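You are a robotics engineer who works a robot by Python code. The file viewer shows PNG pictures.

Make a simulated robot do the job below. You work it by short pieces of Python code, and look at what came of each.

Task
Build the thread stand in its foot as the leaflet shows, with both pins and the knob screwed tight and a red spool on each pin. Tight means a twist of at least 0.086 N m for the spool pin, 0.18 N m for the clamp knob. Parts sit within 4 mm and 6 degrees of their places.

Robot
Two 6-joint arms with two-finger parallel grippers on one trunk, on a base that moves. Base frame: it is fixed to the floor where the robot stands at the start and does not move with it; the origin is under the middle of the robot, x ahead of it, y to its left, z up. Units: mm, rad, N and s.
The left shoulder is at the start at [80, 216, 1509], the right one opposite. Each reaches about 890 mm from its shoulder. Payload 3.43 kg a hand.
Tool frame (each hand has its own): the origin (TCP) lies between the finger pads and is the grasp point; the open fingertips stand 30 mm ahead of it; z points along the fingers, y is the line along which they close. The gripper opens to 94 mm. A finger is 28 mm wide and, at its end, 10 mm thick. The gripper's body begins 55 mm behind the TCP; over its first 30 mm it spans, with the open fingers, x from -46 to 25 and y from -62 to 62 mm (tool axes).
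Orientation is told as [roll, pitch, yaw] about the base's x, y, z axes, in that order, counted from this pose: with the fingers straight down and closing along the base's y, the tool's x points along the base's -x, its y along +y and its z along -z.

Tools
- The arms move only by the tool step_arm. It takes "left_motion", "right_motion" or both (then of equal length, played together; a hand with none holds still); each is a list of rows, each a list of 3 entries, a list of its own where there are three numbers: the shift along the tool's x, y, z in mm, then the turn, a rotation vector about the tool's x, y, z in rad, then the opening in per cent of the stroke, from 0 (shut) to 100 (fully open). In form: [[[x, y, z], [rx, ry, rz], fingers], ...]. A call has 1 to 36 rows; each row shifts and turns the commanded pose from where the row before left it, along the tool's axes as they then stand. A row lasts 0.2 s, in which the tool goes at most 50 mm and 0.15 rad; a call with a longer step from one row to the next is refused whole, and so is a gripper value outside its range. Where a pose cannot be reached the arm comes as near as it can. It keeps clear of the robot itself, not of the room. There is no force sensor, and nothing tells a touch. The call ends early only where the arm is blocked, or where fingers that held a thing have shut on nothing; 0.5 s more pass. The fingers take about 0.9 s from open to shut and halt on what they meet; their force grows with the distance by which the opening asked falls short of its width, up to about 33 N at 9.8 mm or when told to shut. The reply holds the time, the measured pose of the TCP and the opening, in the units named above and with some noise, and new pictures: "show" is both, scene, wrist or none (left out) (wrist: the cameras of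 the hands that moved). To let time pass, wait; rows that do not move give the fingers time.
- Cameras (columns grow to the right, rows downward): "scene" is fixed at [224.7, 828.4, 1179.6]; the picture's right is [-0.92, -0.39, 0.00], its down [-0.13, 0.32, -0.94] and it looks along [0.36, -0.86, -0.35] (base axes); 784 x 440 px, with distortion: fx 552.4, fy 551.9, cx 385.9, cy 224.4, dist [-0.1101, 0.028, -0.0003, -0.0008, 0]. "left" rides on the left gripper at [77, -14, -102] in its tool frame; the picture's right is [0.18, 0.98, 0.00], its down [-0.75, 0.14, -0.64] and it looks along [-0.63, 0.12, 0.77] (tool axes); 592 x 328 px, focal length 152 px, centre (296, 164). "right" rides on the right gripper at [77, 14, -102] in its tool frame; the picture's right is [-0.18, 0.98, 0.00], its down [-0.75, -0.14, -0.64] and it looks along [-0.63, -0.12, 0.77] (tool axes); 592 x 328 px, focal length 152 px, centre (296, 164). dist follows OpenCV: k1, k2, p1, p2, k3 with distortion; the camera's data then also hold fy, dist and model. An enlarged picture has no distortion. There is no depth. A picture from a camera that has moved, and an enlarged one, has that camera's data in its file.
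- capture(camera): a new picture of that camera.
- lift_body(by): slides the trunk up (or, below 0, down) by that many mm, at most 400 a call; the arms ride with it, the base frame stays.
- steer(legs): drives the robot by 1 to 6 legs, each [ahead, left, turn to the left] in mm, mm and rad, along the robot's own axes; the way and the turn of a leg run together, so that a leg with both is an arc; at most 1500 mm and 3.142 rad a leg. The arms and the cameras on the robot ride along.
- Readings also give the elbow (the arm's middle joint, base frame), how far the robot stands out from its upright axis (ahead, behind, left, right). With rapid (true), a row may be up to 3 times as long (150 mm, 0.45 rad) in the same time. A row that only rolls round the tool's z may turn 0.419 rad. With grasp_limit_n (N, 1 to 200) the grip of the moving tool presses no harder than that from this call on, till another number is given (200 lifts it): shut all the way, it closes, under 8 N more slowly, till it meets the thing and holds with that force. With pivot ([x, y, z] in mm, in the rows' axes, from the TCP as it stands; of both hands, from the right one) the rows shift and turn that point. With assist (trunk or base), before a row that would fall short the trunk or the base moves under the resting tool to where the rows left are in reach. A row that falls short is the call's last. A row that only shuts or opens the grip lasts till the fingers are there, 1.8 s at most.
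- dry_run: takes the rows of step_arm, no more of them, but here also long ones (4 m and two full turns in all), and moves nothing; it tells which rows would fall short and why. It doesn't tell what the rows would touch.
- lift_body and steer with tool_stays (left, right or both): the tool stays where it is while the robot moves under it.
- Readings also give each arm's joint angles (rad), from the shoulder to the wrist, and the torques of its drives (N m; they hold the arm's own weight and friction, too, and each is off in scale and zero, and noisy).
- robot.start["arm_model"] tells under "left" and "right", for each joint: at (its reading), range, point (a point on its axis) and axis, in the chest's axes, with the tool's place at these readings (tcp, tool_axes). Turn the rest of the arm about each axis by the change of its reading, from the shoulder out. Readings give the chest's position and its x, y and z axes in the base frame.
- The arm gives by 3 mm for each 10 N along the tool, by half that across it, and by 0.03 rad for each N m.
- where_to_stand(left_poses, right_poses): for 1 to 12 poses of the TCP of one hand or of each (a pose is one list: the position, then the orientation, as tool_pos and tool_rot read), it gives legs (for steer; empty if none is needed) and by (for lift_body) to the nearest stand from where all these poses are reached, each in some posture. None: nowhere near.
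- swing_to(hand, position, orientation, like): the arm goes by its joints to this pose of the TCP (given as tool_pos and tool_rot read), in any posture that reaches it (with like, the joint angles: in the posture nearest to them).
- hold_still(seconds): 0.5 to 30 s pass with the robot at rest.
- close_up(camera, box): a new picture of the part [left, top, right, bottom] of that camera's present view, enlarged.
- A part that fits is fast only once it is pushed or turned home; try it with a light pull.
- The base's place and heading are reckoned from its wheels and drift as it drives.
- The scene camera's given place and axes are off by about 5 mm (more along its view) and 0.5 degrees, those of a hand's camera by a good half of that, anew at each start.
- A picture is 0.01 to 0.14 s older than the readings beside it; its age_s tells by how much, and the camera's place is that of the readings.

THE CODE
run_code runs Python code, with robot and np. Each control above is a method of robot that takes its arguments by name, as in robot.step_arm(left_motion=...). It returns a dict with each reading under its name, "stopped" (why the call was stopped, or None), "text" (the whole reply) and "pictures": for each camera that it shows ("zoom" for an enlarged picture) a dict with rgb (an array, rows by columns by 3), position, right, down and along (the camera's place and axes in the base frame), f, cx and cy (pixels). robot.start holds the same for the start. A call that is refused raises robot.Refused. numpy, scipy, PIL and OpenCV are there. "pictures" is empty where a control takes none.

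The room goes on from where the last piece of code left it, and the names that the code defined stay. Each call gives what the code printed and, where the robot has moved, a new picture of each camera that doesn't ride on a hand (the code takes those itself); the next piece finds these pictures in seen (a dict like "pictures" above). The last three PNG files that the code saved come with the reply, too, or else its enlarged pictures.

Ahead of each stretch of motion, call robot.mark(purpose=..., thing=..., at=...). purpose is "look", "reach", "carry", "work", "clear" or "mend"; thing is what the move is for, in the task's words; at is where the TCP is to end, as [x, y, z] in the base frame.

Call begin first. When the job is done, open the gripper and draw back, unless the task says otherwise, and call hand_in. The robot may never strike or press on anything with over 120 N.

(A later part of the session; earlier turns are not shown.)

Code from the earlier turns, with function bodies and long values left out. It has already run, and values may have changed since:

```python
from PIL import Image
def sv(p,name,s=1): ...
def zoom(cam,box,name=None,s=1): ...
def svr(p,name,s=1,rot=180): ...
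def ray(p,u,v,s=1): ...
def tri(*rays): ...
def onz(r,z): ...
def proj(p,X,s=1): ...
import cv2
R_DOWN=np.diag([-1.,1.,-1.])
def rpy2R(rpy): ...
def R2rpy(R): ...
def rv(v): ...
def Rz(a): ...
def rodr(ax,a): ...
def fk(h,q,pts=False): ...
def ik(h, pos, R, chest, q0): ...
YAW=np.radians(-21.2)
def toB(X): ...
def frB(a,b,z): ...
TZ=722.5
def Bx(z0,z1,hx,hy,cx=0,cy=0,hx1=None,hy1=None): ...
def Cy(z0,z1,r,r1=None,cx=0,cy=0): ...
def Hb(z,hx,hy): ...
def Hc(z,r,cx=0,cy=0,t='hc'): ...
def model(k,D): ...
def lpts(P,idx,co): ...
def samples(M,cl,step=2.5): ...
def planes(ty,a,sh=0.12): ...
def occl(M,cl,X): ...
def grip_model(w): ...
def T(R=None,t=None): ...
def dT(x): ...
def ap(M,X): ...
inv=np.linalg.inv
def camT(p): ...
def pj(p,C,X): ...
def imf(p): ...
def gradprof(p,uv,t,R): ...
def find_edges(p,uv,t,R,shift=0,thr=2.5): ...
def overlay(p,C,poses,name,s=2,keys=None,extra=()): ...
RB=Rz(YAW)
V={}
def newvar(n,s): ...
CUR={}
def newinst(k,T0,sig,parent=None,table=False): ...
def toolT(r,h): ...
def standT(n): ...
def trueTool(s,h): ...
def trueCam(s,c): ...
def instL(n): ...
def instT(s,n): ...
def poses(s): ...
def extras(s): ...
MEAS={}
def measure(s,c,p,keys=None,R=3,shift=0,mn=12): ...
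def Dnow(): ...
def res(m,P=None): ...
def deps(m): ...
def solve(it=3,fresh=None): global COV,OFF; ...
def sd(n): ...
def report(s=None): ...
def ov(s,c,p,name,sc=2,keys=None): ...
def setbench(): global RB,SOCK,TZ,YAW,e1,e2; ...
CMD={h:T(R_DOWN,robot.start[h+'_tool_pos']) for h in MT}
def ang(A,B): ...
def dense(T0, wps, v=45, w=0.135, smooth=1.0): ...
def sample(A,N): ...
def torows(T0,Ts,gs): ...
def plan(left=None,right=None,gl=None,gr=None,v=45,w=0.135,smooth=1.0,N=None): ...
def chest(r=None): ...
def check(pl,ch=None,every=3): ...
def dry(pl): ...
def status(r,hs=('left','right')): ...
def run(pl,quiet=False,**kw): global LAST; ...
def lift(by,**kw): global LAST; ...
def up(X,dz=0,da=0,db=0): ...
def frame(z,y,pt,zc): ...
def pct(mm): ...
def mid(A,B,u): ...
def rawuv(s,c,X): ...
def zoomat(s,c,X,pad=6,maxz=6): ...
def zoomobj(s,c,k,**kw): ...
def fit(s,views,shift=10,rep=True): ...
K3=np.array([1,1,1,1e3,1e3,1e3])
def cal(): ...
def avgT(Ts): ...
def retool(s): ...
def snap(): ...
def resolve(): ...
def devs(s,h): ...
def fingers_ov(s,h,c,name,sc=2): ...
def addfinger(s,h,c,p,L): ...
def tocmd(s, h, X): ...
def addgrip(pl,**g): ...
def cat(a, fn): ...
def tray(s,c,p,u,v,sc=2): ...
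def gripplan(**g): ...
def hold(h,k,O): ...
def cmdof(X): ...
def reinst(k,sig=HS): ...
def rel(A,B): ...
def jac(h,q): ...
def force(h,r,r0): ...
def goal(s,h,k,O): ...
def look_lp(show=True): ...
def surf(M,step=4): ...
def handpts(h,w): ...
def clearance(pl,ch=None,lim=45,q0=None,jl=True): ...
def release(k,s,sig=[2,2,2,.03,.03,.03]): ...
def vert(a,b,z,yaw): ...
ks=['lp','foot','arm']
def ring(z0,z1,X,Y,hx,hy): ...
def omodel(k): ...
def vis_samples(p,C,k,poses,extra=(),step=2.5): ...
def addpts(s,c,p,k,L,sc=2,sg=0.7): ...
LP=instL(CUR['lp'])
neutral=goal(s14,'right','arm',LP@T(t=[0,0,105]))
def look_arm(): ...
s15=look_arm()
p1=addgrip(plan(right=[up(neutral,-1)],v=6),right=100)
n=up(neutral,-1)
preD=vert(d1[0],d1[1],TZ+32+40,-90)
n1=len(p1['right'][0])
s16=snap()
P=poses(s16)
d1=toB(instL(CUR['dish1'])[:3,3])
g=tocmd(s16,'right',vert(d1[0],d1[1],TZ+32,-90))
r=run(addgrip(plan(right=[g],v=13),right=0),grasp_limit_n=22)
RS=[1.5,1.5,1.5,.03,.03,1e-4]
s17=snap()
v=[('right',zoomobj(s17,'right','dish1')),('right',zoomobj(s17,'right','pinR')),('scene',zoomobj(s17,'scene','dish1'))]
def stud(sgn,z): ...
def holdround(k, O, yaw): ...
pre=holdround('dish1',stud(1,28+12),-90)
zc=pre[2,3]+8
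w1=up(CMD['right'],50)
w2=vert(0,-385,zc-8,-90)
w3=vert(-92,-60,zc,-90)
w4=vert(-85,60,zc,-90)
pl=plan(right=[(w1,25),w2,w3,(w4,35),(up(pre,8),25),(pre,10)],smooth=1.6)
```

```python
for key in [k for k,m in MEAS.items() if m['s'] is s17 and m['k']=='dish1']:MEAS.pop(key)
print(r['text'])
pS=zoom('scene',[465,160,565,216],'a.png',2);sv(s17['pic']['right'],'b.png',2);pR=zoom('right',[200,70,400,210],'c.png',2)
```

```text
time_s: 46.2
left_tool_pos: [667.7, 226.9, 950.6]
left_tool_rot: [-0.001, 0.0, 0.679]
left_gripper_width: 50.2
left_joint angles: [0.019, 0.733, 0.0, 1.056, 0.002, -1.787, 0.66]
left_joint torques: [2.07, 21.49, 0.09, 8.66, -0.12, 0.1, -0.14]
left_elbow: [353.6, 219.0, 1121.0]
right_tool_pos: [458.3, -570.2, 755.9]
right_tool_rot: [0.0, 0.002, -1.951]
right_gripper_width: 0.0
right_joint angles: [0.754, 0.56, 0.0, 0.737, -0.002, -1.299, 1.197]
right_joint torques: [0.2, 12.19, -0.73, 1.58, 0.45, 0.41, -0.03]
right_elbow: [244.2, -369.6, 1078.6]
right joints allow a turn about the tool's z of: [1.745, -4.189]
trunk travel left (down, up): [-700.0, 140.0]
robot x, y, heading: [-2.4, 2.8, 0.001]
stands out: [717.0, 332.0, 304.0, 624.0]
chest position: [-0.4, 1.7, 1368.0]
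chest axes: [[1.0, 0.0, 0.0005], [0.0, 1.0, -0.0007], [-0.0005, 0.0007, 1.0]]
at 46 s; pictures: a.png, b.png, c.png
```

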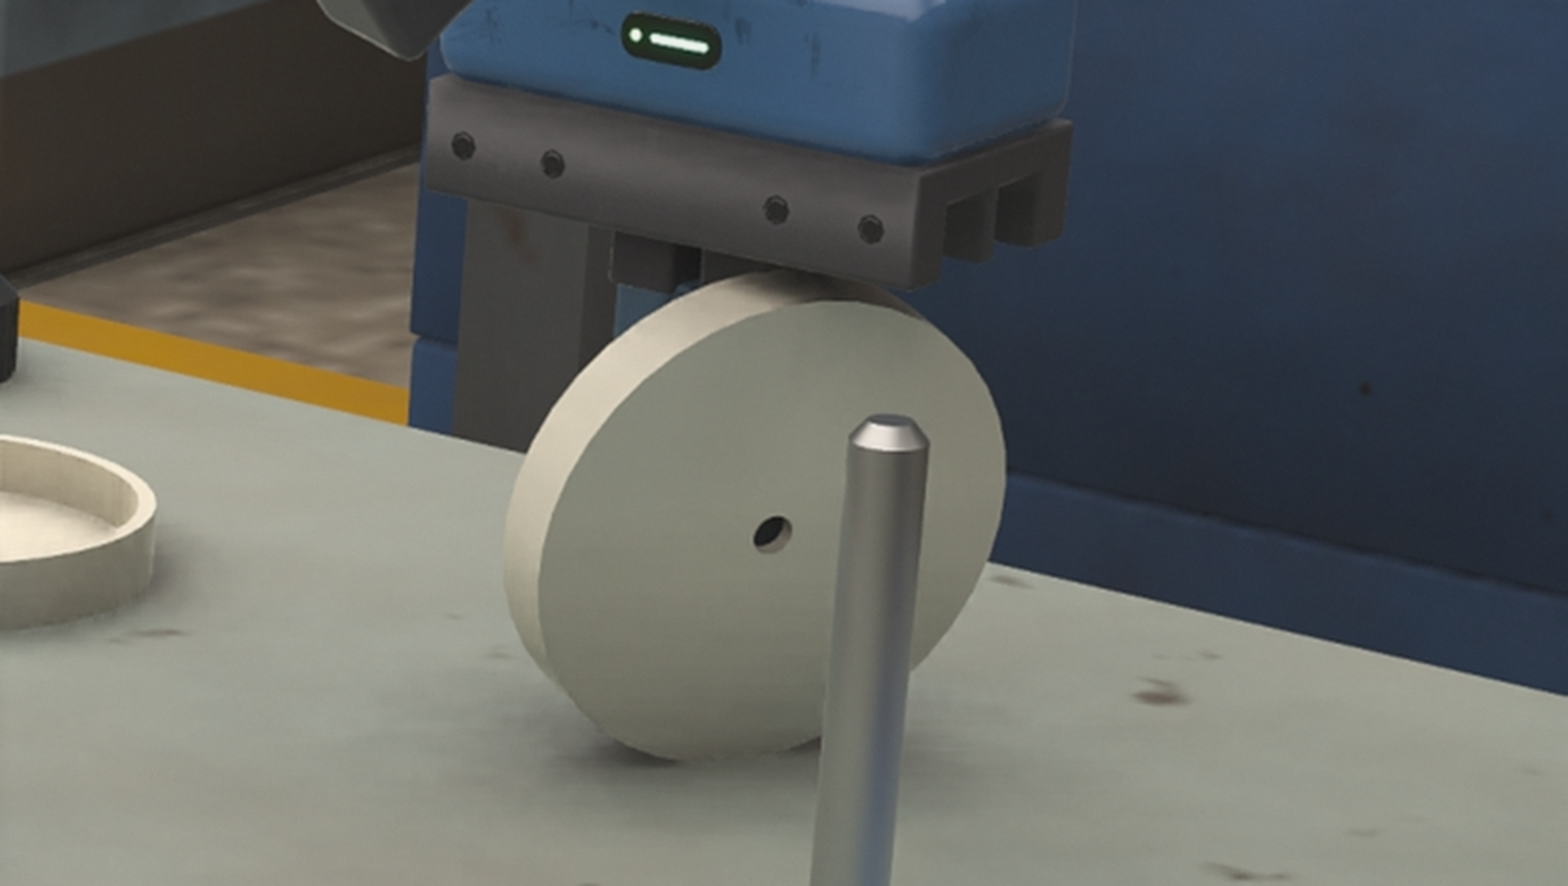

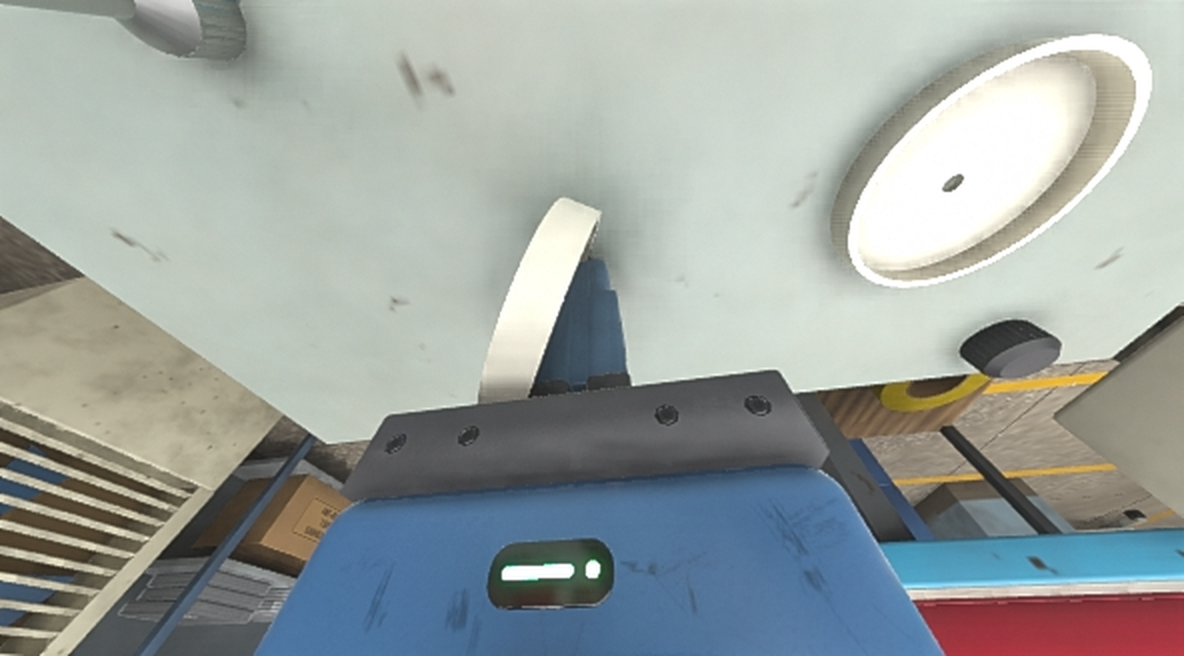

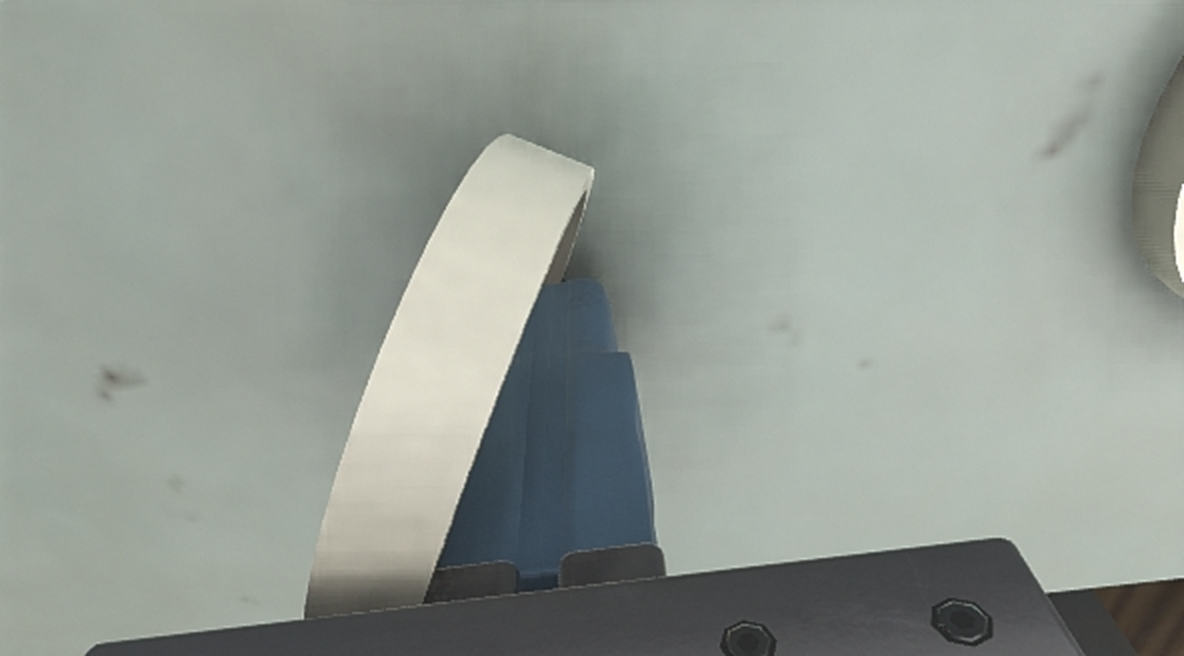

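```python
o,d=tray(s17,'scene',pS,772,535)
best=None
for tilt in(60,65,70,75,80):
  for yw in(-15,-8,0,8,15):
    t=np.radians(tilt);c=onz((o,d),TZ+43*np.sin(t));O=T(RB@Rz(np.radians(yw))@rv([0,t,0]),c)
    sc=0
    for cam,p in(('scene',pS),('right',pR)):
        I,Co,uv,tt,w=vis_samples(p,trueCam(s17,cam),'dish1',{'dish1':O})
        if len(I):G,_,_=gradprof(p,uv,tt,3);sc+=np.minimum(G.max(1),10).mean()
    if best is None or sc>best[0]:best=(sc,tilt,yw,O)
print(best[:3],toB(best[3][:3,3]))
newinst('dish1',best[3],[15,15,5,.2,.2,.2]);s17['inst']=dict(CUR)
fit(s17,[('scene',pS,['dish1']),('right',pR,['dish1'])],14,False);fit(s17,[('scene',pS,['dish1']),('right',pR,['dish1'])],8)
O=instL(CUR['dish1']);print(toB(O[:3,3]),RB.T@O[:3,2],np.degrees(np.arccos(O[2,2])),force('right',r,s16['r']))
ov(s17,'scene',pS,'a.png',1);ov(s17,'right',pR,'b.png',1)
```

```text
(np.float64(8.10583105497455), 70, -8) [  37.02 -467.41  760.32]
  s17 right pinR n=93/105 med=0.29 in=0.92
  s17 scene dish2 n=177/186 med=0.19 in=0.88
  s17 scene pinR n=197/199 med=0.20 in=0.92
  s17 scene knob n=98/103 med=0.17 in=0.92
  s17 scene spool1 n=15/26 med=0.29 in=0.80
  s17 scene dish1 n=63/184 med=0.90 in=0.56
  s17 right dish1 n=44/165 med=0.62 in=0.57
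[  36.14 -466.69  761.11] [ 0.93 -0.17  0.34] 70.10723059840981 [ 13.45  -5.29 -18.37   1.2    2.15   0.03]
at 46 s; pictures: a.png, b.png
```

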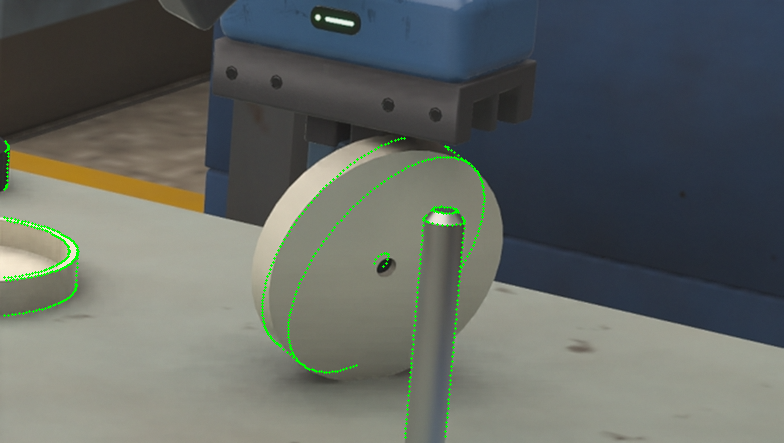

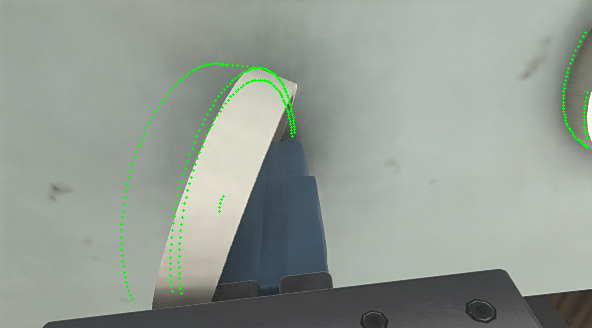

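```python
for key in [k for k,m in MEAS.items() if m['s'] is s17 and m['k']=='dish1']:MEAS.pop(key)
solve(8);best=None
for tilt in range(56,86,2):
  for yw in range(-45,0,3):
    t=np.radians(tilt);c=onz((o,d),TZ+43*np.sin(t));O=T(RB@Rz(np.radians(yw))@rv([0,t,0]),c)
    sc=0
    for cam,p in(('scene',pS),):
        I,Co,uv,tt,w=vis_samples(p,trueCam(s17,cam),'dish1',{'dish1':O})
        if len(I):G,_,_=gradprof(p,uv,tt,3);sc+=np.minimum(G.max(1),10).mean()
    if best is None or sc>best[0]:best=(sc,tilt,yw,O)
print(best[:3],toB(best[3][:3,3]))
newinst('dish1',best[3],[15,15,5,.2,.2,.2]);s17['inst']=dict(CUR)
fit(s17,[('scene',pS,['dish1']),('right',pR,['dish1'])],14,False);fit(s17,[('scene',pS,['dish1']),('right',pR,['dish1'])],8)
O=instL(CUR['dish1']);print(toB(O[:3,3]),RB.T@O[:3,2],np.degrees(np.arccos(O[2,2])),devs(s17,'right'))
ov(s17,'scene',pS,'a.png',1);ov(s17,'right',pR,'b.png',1)
```

```text
(np.float64(8.479657869048488), 82, -30) [  33.32 -461.15  762.49]
  s17 right pinR n=93/105 med=0.29 in=0.95
  s17 scene dish2 n=177/186 med=0.18 in=0.88
  s17 scene pinR n=197/199 med=0.19 in=0.91
  s17 scene knob n=98/103 med=0.19 in=0.92
  s17 scene spool1 n=15/26 med=0.29 in=0.80
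  s17 scene dish1 n=183/202 med=0.15 in=0.98
  s17 right dish1 n=155/167 med=0.28 in=0.92
[  35.19 -464.69  761.38] [ 0.86 -0.48  0.17] 79.98840554042256 [ 1.89  1.    5.07  0.68  5.75 -4.79]
at 46 s; pictures: a.png, b.png
```

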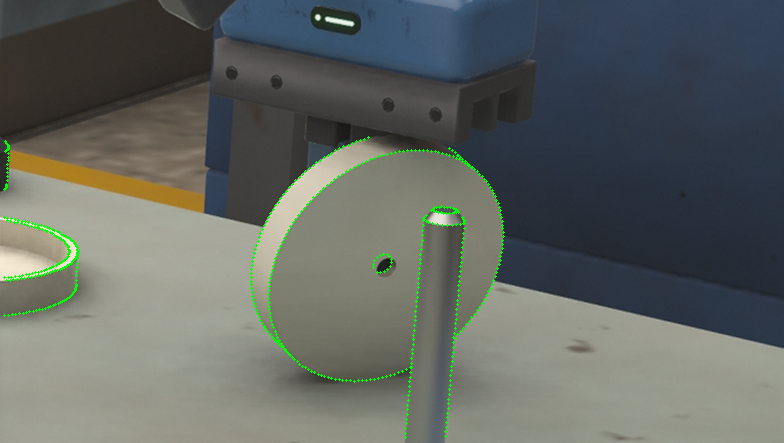

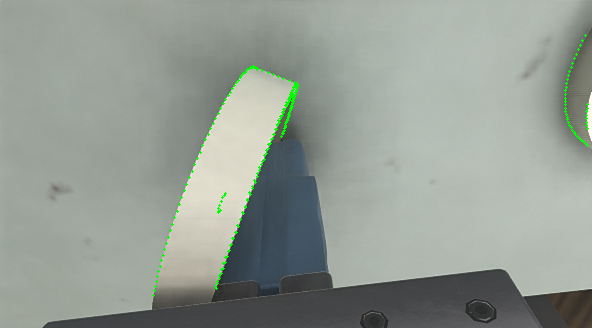

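```python
b=up(CMD['right'],16)
robot.mark(purpose='mend',thing='first dish',at=b[:3,3].tolist())
r=run(plan(right=[b],v=1.6))
s18=snap();pS=zoom('scene',[465,170,565,226],'a.png',1.5);sv(s18['pic']['right'],'b.png',2)
```

```text
right: t=48.7 B=[  52.85 -479.41  767.1 ] dev=[-0.98  0.52  0.  ] drot=[ 1.2   1.59 -4.88] w=0.0 q=[ 0.75  0.53  0.84  0.   -1.36  1.2 ] tq=[ 0.24 16.65  3.97  0.14  0.13  0.03]
  chest [-0.3, -0.5, 1368.6] stopped: None
at 49 s; pictures: scene, a.png, b.png
```

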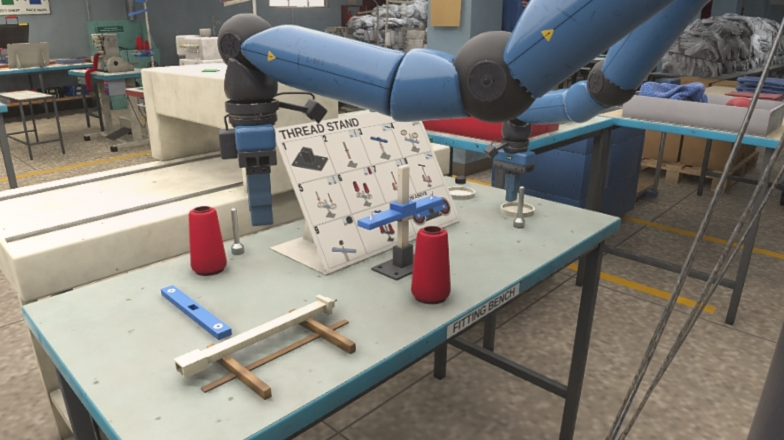

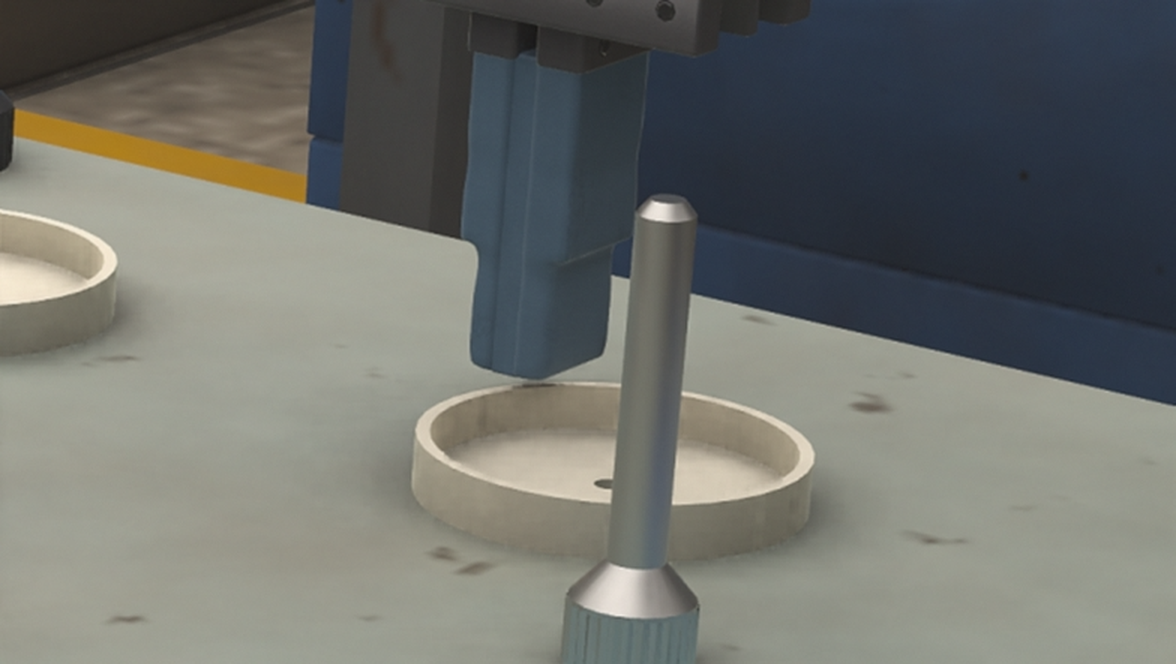

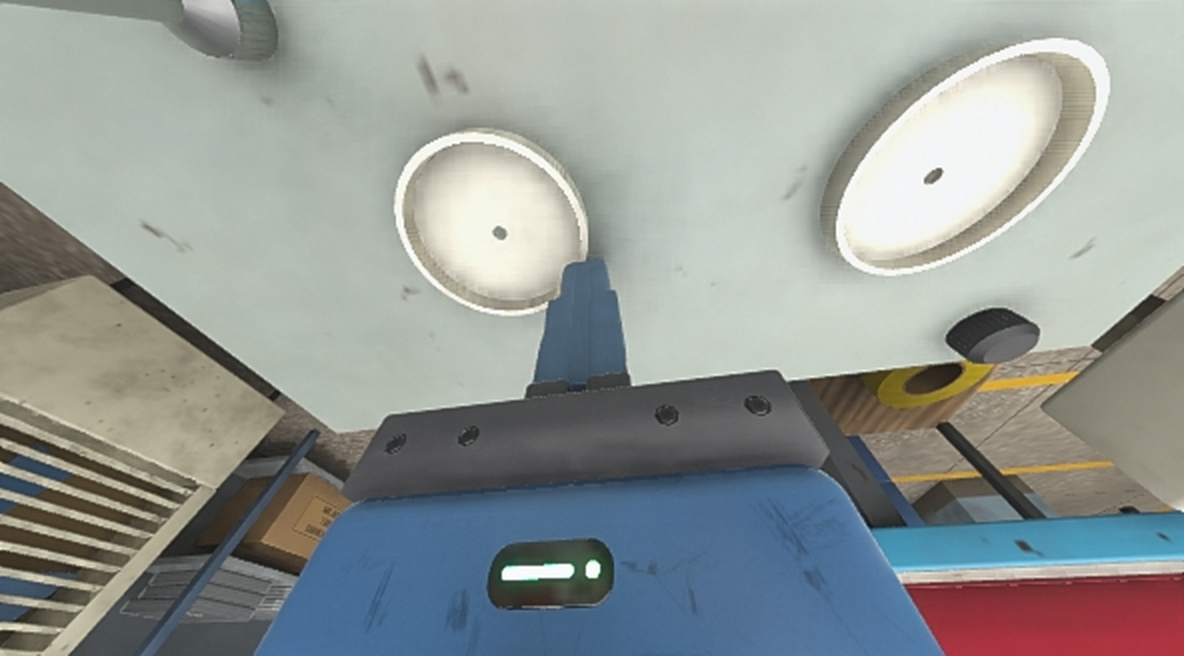

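```python
c=onz(tray(s18,'right',s18['pic']['right'],499,233),TZ+3);c[2]=TZ
FL=[5,5,.1,1e-4,1e-4,1e-4]
newinst('dish1',T(RB,c),FL);s18['inst']=dict(CUR)
fit(s18,[('right',zoomobj(s18,'right','dish1')),('right',zoomobj(s18,'right','dish2')),('scene',pS)],8);print(devs(s18,'right'))
d1=toB(instL(CUR['dish1'])[:3,3]);print(d1);g=tocmd(s18,'right',vert(d1[0],d1[1],TZ+31.5,-90))
robot.mark(purpose='mend',thing='first dish',at=g[:3,3].tolist())
pl=plan(right=[up(g,20)],gr=100,v=10);clearance(pl)
r=run(pl,grasp_limit_n=200)
if r['right_gripper_width']>93.5:
    r=run(plan(right=[g],v=7))
s19=snap();v=[('right',zoomobj(s19,'right','dish1',pad=20)),('right',zoomobj(s19,'right','dish2')),('scene',zoomobj(s19,'scene','dish1'))]
fit(s19,v,8);print(devs(s19,'right'),rel(trueTool(s19,'right'),instL(CUR['dish1']))[:3])
sv(v[0][1],'a.png',2);sv(v[2][1],'b.png',1.5)
```

```text
s18 right dish1 n=279/280 med=0.12 in=0.99
  s18 right dish2 n=227/236 med=0.09 in=0.99
  s18 scene dish1 n=268/300 med=0.12 in=0.99
  s18 scene dish2 n=105/116 med=0.18 in=0.94
  s18 scene pinR n=225/232 med=0.25 in=0.92
  s18 scene knob n=20/22 med=0.55 in=0.80
[ 0.08  1.4  -0.3   0.37  3.81 -3.07]
[  14.85 -450.    719.87]
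right 7 rows ikerr 0.0 qmin [ 0.73  0.34  0.86  0.   -1.48  1.19] qmax [ 0.75  0.51  1.14  0.   -1.37  1.21] qend [ 0.73  0.34  1.14  0.   -1.48  1.21]
r.fingers-dish1 4@0; r.fingers-table 17@0
right: t=50.6 B=[  14.29 -451.84  771.3 ] dev=[-0.47 -0.44 -0.41] drot=[-0.63  2.81  0.64] w=93.9 q=[ 0.73  0.34  1.15 -0.   -1.49  1.21] tq=[ 0.37 14.14  4.14  0.19  0.1  -0.02]
  chest [-0.1, -0.6, 1368.6] stopped: None
right: t=52.1 B=[  15.11 -449.8   752.1 ] dev=[0.35 1.59 0.39] drot=[-0.63  2.81  0.64] w=93.9 q=[ 0.73  0.36  1.06 -0.   -1.41  1.21] tq=[ 0.91 14.16  3.66  0.18  0.09 -0.03]
  chest [-0.2, -0.5, 1368.6] stopped: None
  s19 right dish1 n=290/292 med=0.10 in=0.99
  s19 right dish2 n=204/210 med=0.10 in=1.00
  s19 scene dish1 n=153/180 med=0.18 in=0.98
  s19 scene dish2 n=164/176 med=0.18 in=0.91
  s19 scene pinR n=196/199 med=0.25 in=0.93
  s19 scene knob n=98/103 med=0.11 in=0.92
[ 0.84  1.69  0.96 -1.62  2.63 -0.54] [-0.13 -0.89 32.8 ]
at 52 s; pictures: scene, a.png, b.png
```

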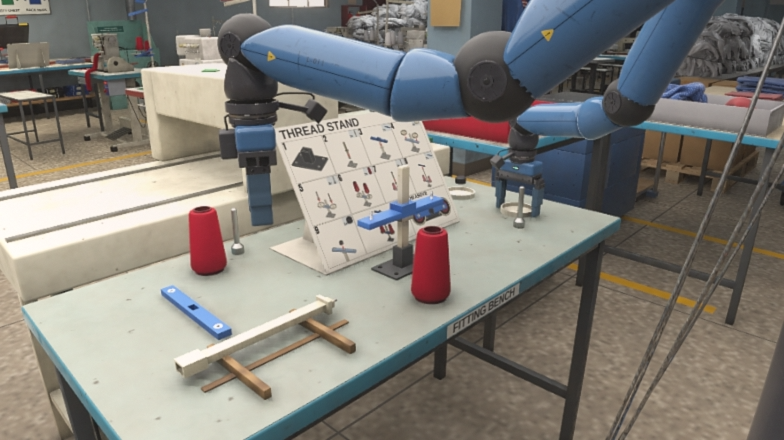

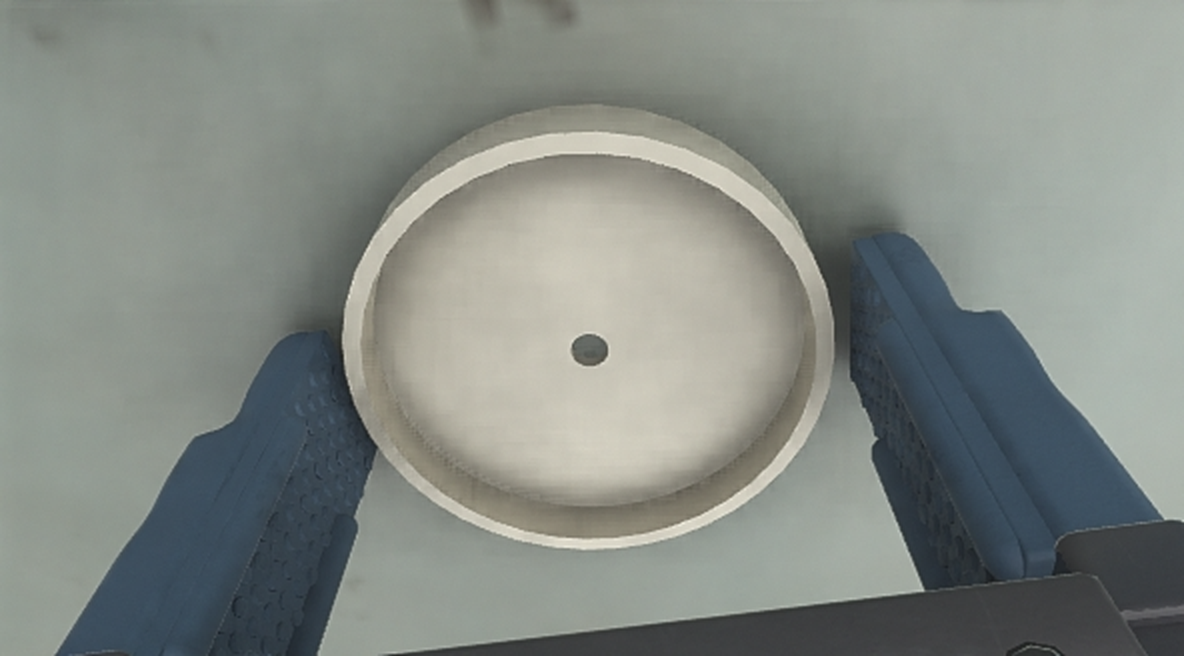

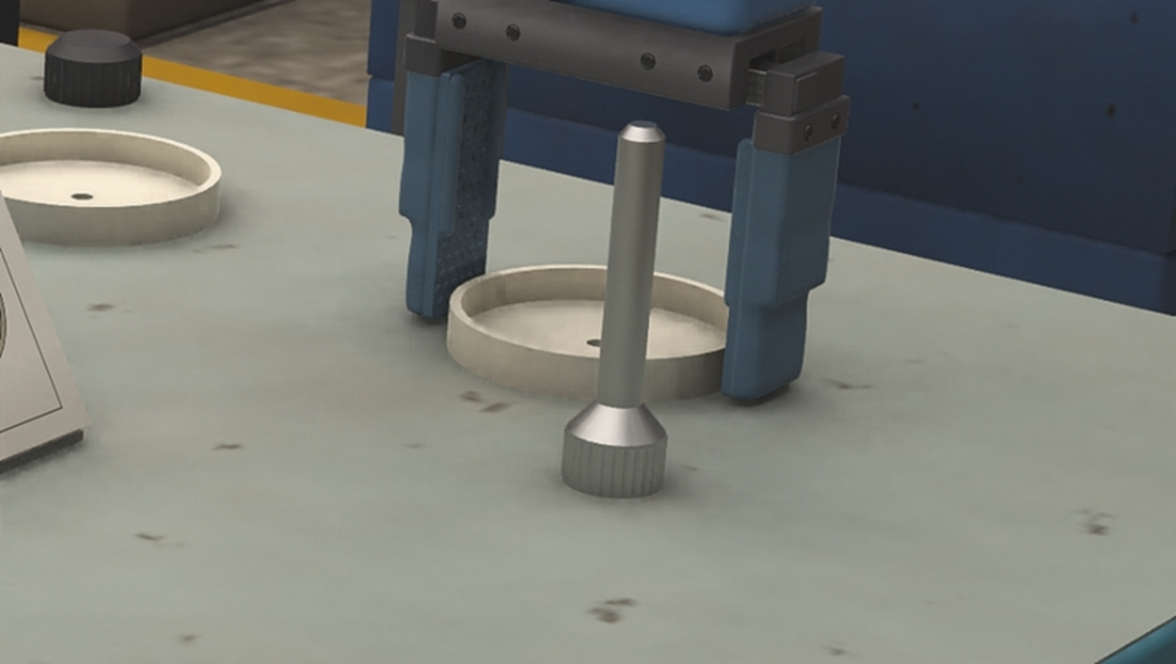

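```python
g=up(CMD['right'],-1.5,-0.8)
robot.mark(purpose='reach',thing='first dish',at=g[:3,3].tolist())
r=run({'right':([g,g],[100,pct(82)])})
newinst('dish1',T(R_DOWN,[0,0,31.3]),RS,'right');s20=snap()
v=[('right',zoomobj(s20,'right','dish1',pad=20)),('right',zoomobj(s20,'right','dish2')),('scene',zoomobj(s20,'scene','dish1'))]
fit(s20,v,8);print(devs(s20,'right'),V[CUR['dish1']]*K3)
ov(s20,'right',v[0][1],'a.png',2);ov(s20,'scene',v[2][1],'b.png',1.5)
```

```text
right: t=52.8 B=[  14.08 -451.28  750.3 ] dev=[0.11 0.12 0.09] drot=[-0.63  2.81  0.64] w=84.8 q=[ 0.73  0.36  1.05 -0.   -1.41  1.21] tq=[ 0.23 14.29  4.22  0.13 -0.04 -0.1 ]
  chest [-0.1, -0.6, 1368.6] stopped: None
  s20 right dish1 n=271/272 med=0.11 in=0.99
  s20 right dish2 n=197/204 med=0.09 in=0.99
  s20 scene dish1 n=138/163 med=0.10 in=0.95
  s20 scene dish2 n=161/178 med=0.21 in=0.95
  s20 scene pinR n=188/199 med=0.31 in=0.93
  s20 scene knob n=98/103 med=0.14 in=0.93
[ 1.26  0.61  0.47 -2.2   2.59  0.88] [ 0.4  -0.31 -0.23 -0.52  1.69 -0.  ]
at 53 s; pictures: scene, a.png, b.png
```

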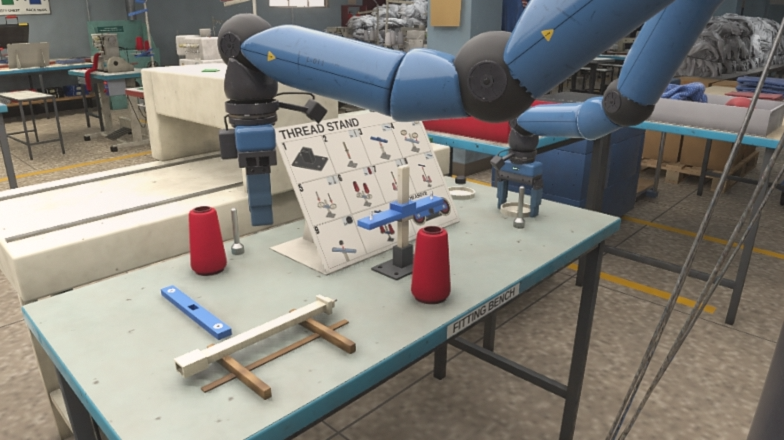

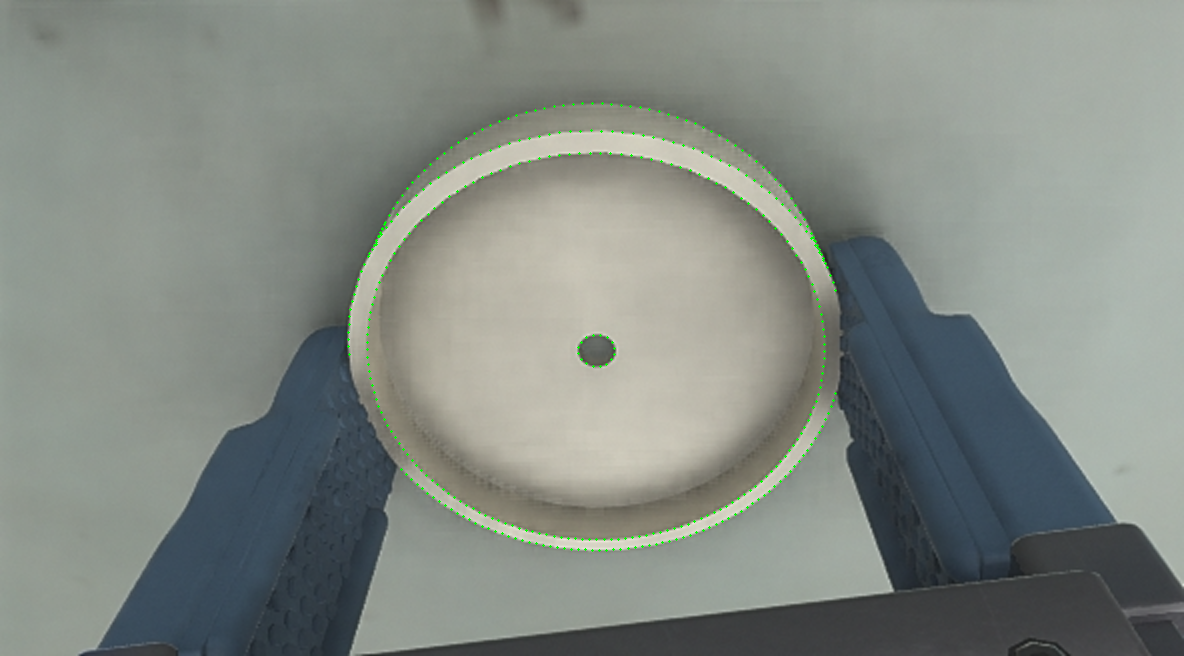

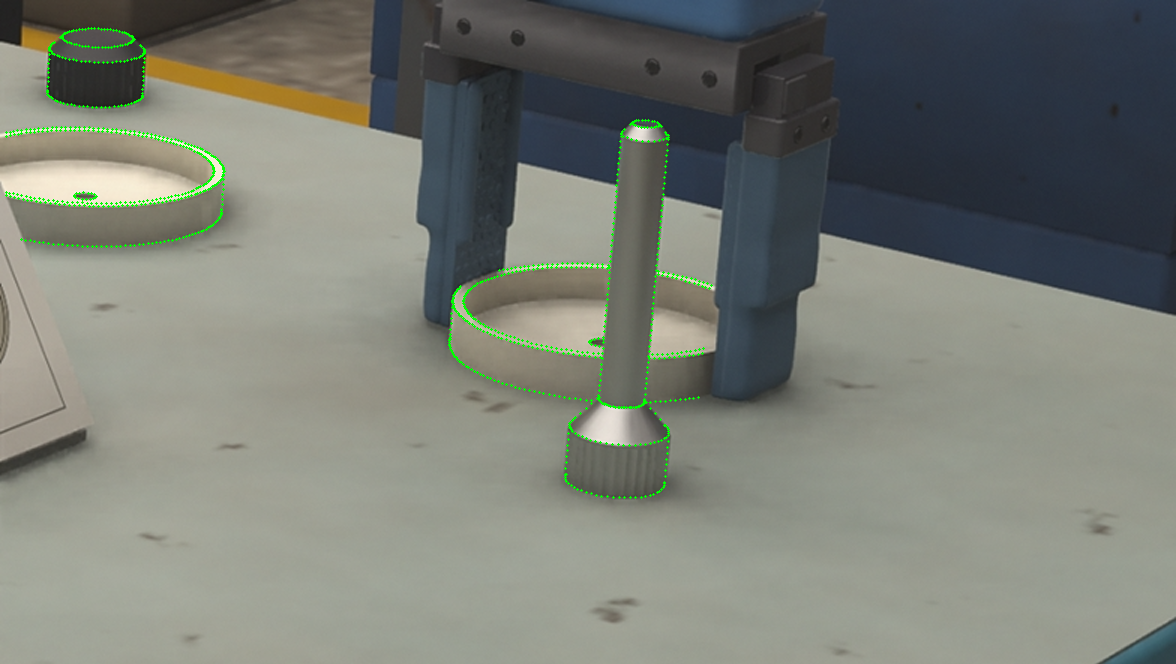

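```python
pre=holdround('dish1',stud(1,28+13),-90);zc=pre[2,3]+8
w1=up(CMD['right'],45);w2=vert(55,-380,zc-25,-90);w3=vert(82,-150,zc,-90);w4=vert(78,50,zc,-90)
pl=plan(right=[(w1,20),(w2,35),(w3,40),(w4,40),(up(pre,8),22),(pre,10)],smooth=1.6);clearance(pl);r=dry(pl)
```

```text
right 24 rows ikerr 0.0 qmin [-0.34  0.33  0.87  0.   -1.85  1.21] qmax [ 0.73  0.76  1.44  0.   -1.42  2.29] qend [-0.34  0.65  1.06  0.   -1.71  2.29]
r.dish1-table 3@0; r.fingers-table 4@0; r.dish1-arm 13@23; r.fingers-lp 14@16; r.fingers-arm 23@19; r.dish1-lp 24@19; r.fingers-leaflet 30@12; r.dish1-leaflet 37@12; r.body-lp 40@18; r.fingers-pinR 41@5; L.cam-cam 74@22
every row is in reach
at 53 s; pictures: scene
```

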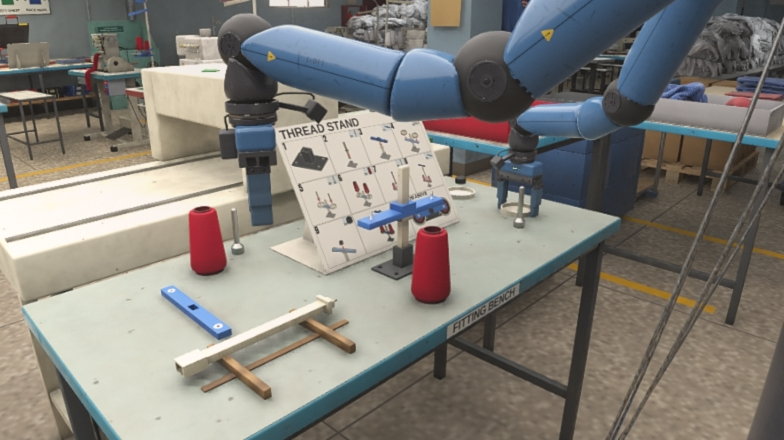

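```python
w3=vert(88,-150,zc+12,-90);w4=vert(90,62,zc+12,-90)
pl=plan(right=[(w1,20),(w2,35),(w3,40),(w4,40),(up(pre,10),22),(pre,10)],smooth=1.6);clearance(pl)
robot.mark(purpose='carry',thing='first dish',at=pre[:3,3].tolist())
r=run(pl)
def look_held(h,k,sgn,others=(),show=True,sig=[2,1,2,.05,.1,1e-4],extra_views=()):
    reinst(k,sig);s=snap();kk=ks+[k]+list(others)
    v=[(h,zoomobj(s,h,k,pad=25),kk),(h,zoomobj(s,h,[k,'lp','foot','arm']),kk),('scene',zoomobj(s,'scene',kk),kk),('scene',zoomat(s,'scene',ap(stud(sgn,30),[[0,0,0]])),kk)]
    v+=[(c,zoomobj(s,c,o),None) for c,o in extra_views]
    fit(s,v,8,show);print('dev',devs(s,h),'slip',V[CUR[k]]*K3)
    O=poses(s)[k];A=stud(sgn,12);print('rel to stud base',ap(inv(A),O[:3,3]),'axis',1e3*A[:3,:3].T@O[:3,2])
    if show:ov(s,h,v[0][1],'a.png',2);ov(s,'scene',v[3][1],'b.png',1.5)
    return s
s21=look_held('right','dish1',1)
```

```text
right 25 rows ikerr 0.0 qmin [-0.34  0.33  0.76  0.   -1.86  1.21] qmax [ 0.73  0.84  1.44  0.   -1.42  2.29] qend [-0.34  0.65  1.06  0.   -1.71  2.29]
r.dish1-table 3@0; r.fingers-table 4@0; r.dish1-arm 13@24; r.fingers-lp 25@16; r.fingers-arm 29@20; r.dish1-lp 29@21; r.fingers-leaflet 29@16; r.dish1-leaflet 36@16; r.fingers-pinR 41@5; r.body-lp 44@24; L.cam-cam 74@24
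right: t=58.2 B=[  2.22  85.73 902.4 ] dev=[ 1.53  0.47 -0.26] drot=[ 2.15 -1.13  2.7 ] w=84.7 q=[-0.34  0.65  1.06  0.   -1.71  2.28] tq=[ 1.4  19.21  4.1   0.19  0.12 -0.09]
  chest [-0.0, -0.4, 1368.6] stopped: None
  s21 right arm n=49/49 med=0.18 in=0.96
  s21 right dish1 n=248/253 med=0.08 in=0.99
  s21 right arm n=49/49 med=0.17 in=1.00
  s21 right dish1 n=315/319 med=0.10 in=0.99
  s21 scene lp n=138/145 med=0.13 in=0.99
  s21 scene foot n=189/189 med=0.16 in=0.99
  s21 scene arm n=340/366 med=0.22 in=0.85
  s21 scene dish1 n=151/156 med=0.19 in=0.79
  s21 scene lp n=149/162 med=0.14 in=0.97
  s21 scene foot n=19/19 med=0.13 in=1.00
  s21 scene arm n=436/483 med=0.23 in=0.87
  s21 scene dish1 n=219/248 med=0.10 in=0.98
dev [ 1.81  1.22  0.3   2.54 -0.57  2.43] slip [ 0.11 -0.05 -0.03  0.2   2.   -0.  ]
rel to stud base [ 1.46  1.65 29.45] axis [ -1.62  -4.77 999.99]
at 58 s; pictures: scene, a.png, b.png
```

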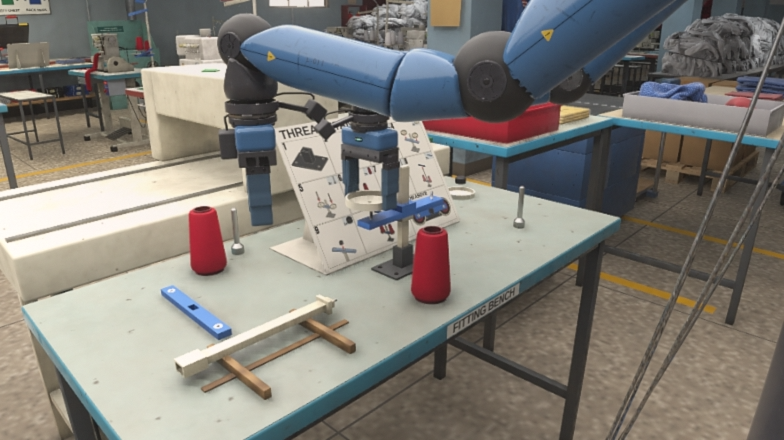

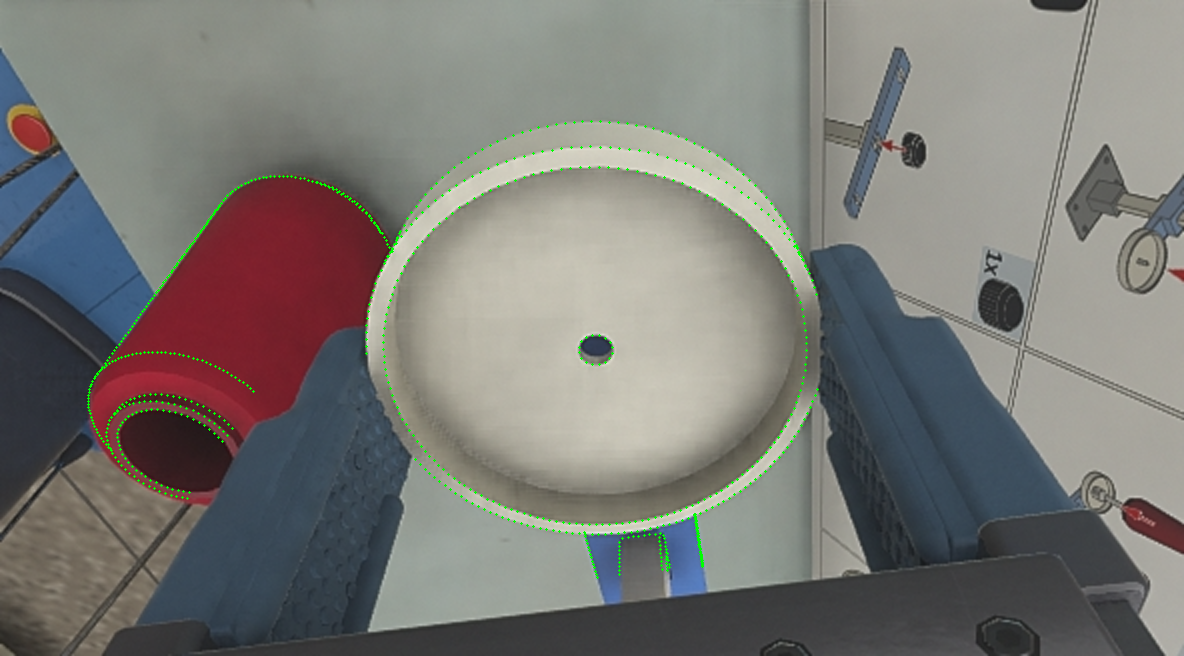

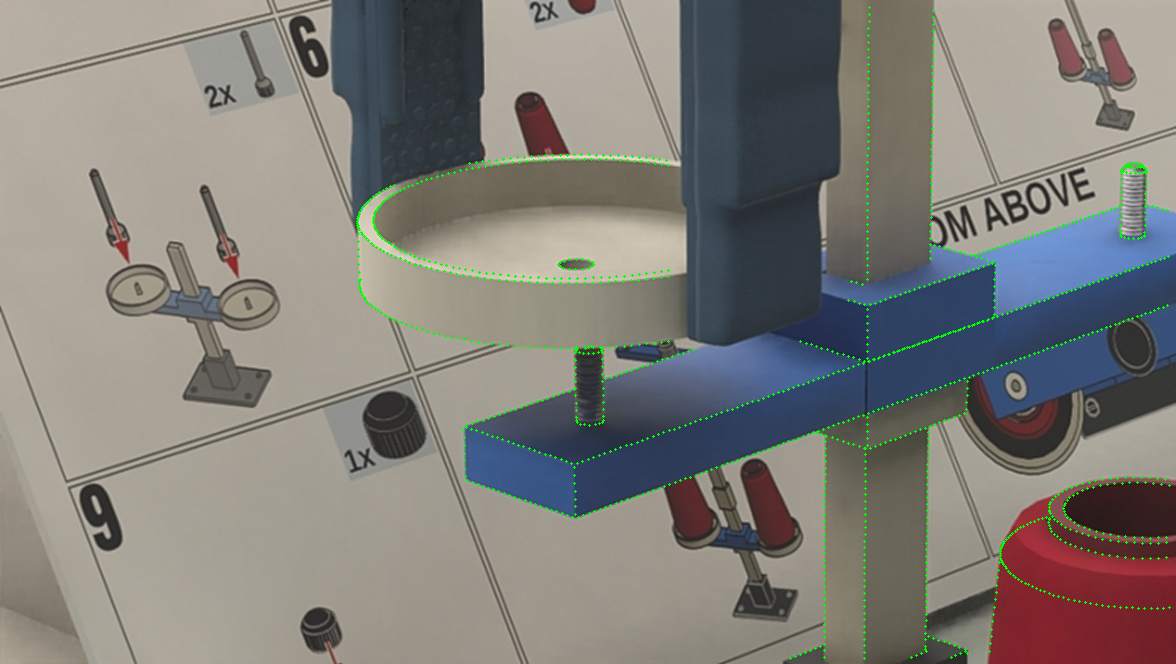

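```python
def shift_to(s,h,k,pt):
    d=np.asarray(pt)-poses(s)[k][:3,3];return T(t=standT(s['stand'])[:3,:3].T@d)@s['cmd'][h]
b=shift_to(s21,'right','dish1',stud(1,29.2)[:3,3])
robot.mark(purpose='carry',thing='first dish',at=b[:3,3].tolist())
r=run(plan(right=[b],v=5))
s22=look_held('right','dish1',1,show=False)
def hole_view(s,h,k,sgn,name='a.png'):
    O=poses(s)[k];p=zoomat(s,h,ap(O,[[0,0,3]]),maxz=12);im=cv2.resize(p['rgb'],None,fx=2,fy=2,interpolation=cv2.INTER_CUBIC)
    im=(255*(im/255.)**.6).astype(np.uint8);ph=np.linspace(0,2*np.pi,24)
    for rr,z in((2,28),(3,27)):
        for u in pj(p,trueCam(s,h),ap(stud(sgn,z),np.c_[rr*np.cos(ph),rr*np.sin(ph),0*ph]))[0]:cv2.circle(im,(int(u[0]*2),int(u[1]*2)),1,(0,255,0),-1)
    Image.fromarray(im).save(name)
hole_view(s22,'right','dish1',1)
```

```text
right: t=59.4 B=[ -0.1   83.96 889.5 ] dev=[ 0.72  0.37 -0.91] drot=[4.15 0.88 1.7 ] w=84.7 q=[-0.34  0.64  1.04  0.   -1.68  2.28] tq=[ 1.27 18.29  4.5   0.23  0.04 -0.01]
  chest [-0.1, -0.5, 1368.6] stopped: None
dev [ 1.95  0.52 -0.08  3.33  0.52  2.07] slip [-0.02  0.01 -0.01 -0.68 -1.19 -0.  ]
rel to stud base [ 0.1  -0.69 16.82] axis [ -1.24  -4.28 999.99]
at 59 s; pictures: scene, a.png
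```

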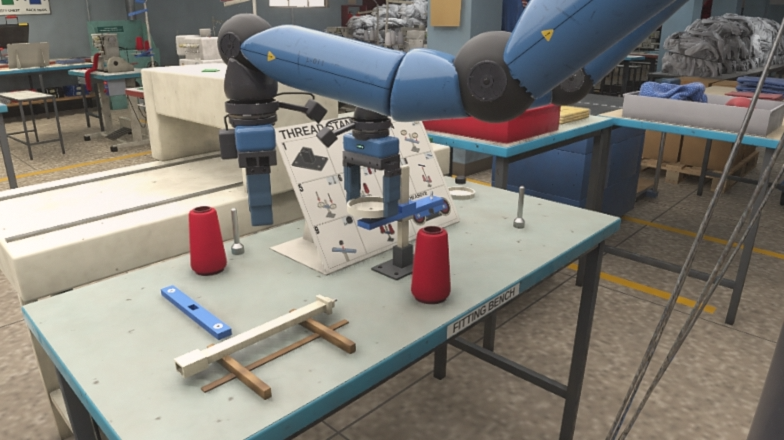

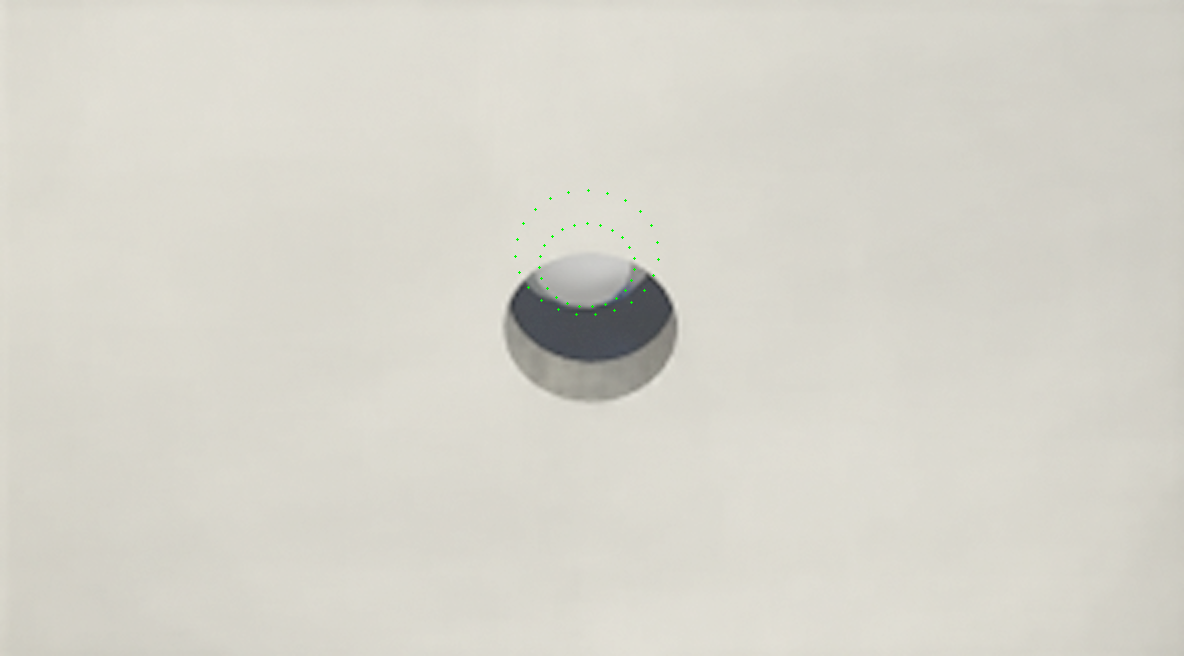

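```python
a=shift_to(s22,'right','dish1',stud(1,28.3)[:3,3]);b=up(a,-5.5)
robot.mark(purpose='carry',thing='first dish',at=up(a,-16.5)[:3,3].tolist())
r=run(plan(right=[a,b],v=2.5))
s23=look_held('right','dish1',1,show=False);hole_view(s23,'right','dish1',1)
h_=ap(inv(stud(1,12)),poses(s23)['dish1'][:3,3])
if h_[2]<12.2 and np.abs(V[CUR['dish1']][:3]).max()<.8:
    b=up(CMD['right'],-h_[2]-.4);r=run(plan(right=[b],v=4))
    s24=look_held('right','dish1',1)
```

```text
right: t=60.4 B=[ -0.63  84.51 884.5 ] dev=[0.29 0.23 0.11] drot=[2.15 0.87 2.7 ] w=84.7 q=[-0.34  0.64  1.01  0.   -1.66  2.28] tq=[ 1.02 19.06  5.2   0.16 -0.04 -0.12]
  chest [-0.0, -0.5, 1368.6] stopped: None
dev [2.21 1.05 0.9  2.69 0.87 2.95] slip [ 0.08  0.03 -0.1  -0.75  0.86  0.  ]
rel to stud base [ 0.39  0.56 11.85] axis [ -1.56  -4.45 999.99]
right: t=61.7 B=[ -0.61  85.27 872.2 ] dev=[0.31 0.99 0.06] drot=[ 4.15 -0.12  2.7 ] w=84.7 q=[-0.34  0.64  0.97  0.   -1.62  2.29] tq=[-0.07 18.63  3.17  0.07  0.08  0.08]
  chest [-0.0, -0.4, 1368.7] stopped: None
  s24 right arm n=81/84 med=0.22 in=0.98
  s24 right dish1 n=247/249 med=0.11 in=0.97
  s24 right arm n=86/88 med=0.26 in=0.92
  s24 right dish1 n=315/317 med=0.15 in=0.98
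  s24 scene lp n=116/120 med=0.11 in=0.98
  s24 scene foot n=191/192 med=0.15 in=0.99
  s24 scene arm n=257/283 med=0.29 in=0.91
  s24 scene dish1 n=145/151 med=0.15 in=0.93
  s24 scene lp n=121/135 med=0.22 in=0.98
  s24 scene foot n=19/19 med=0.13 in=0.95
  s24 scene arm n=299/348 med=0.43 in=0.87
  s24 scene dish1 n=231/243 med=0.15 in=1.00
dev [1.92 1.53 1.3  3.07 0.75 2.37] slip [-0.03  0.01  0.1   1.63 -1.98 -0.  ]
rel to stud base [ 0.35  0.76 -0.17] axis [   0.17   -3.1  1000.  ]
at 62 s; pictures: scene, a.png, b.png
```

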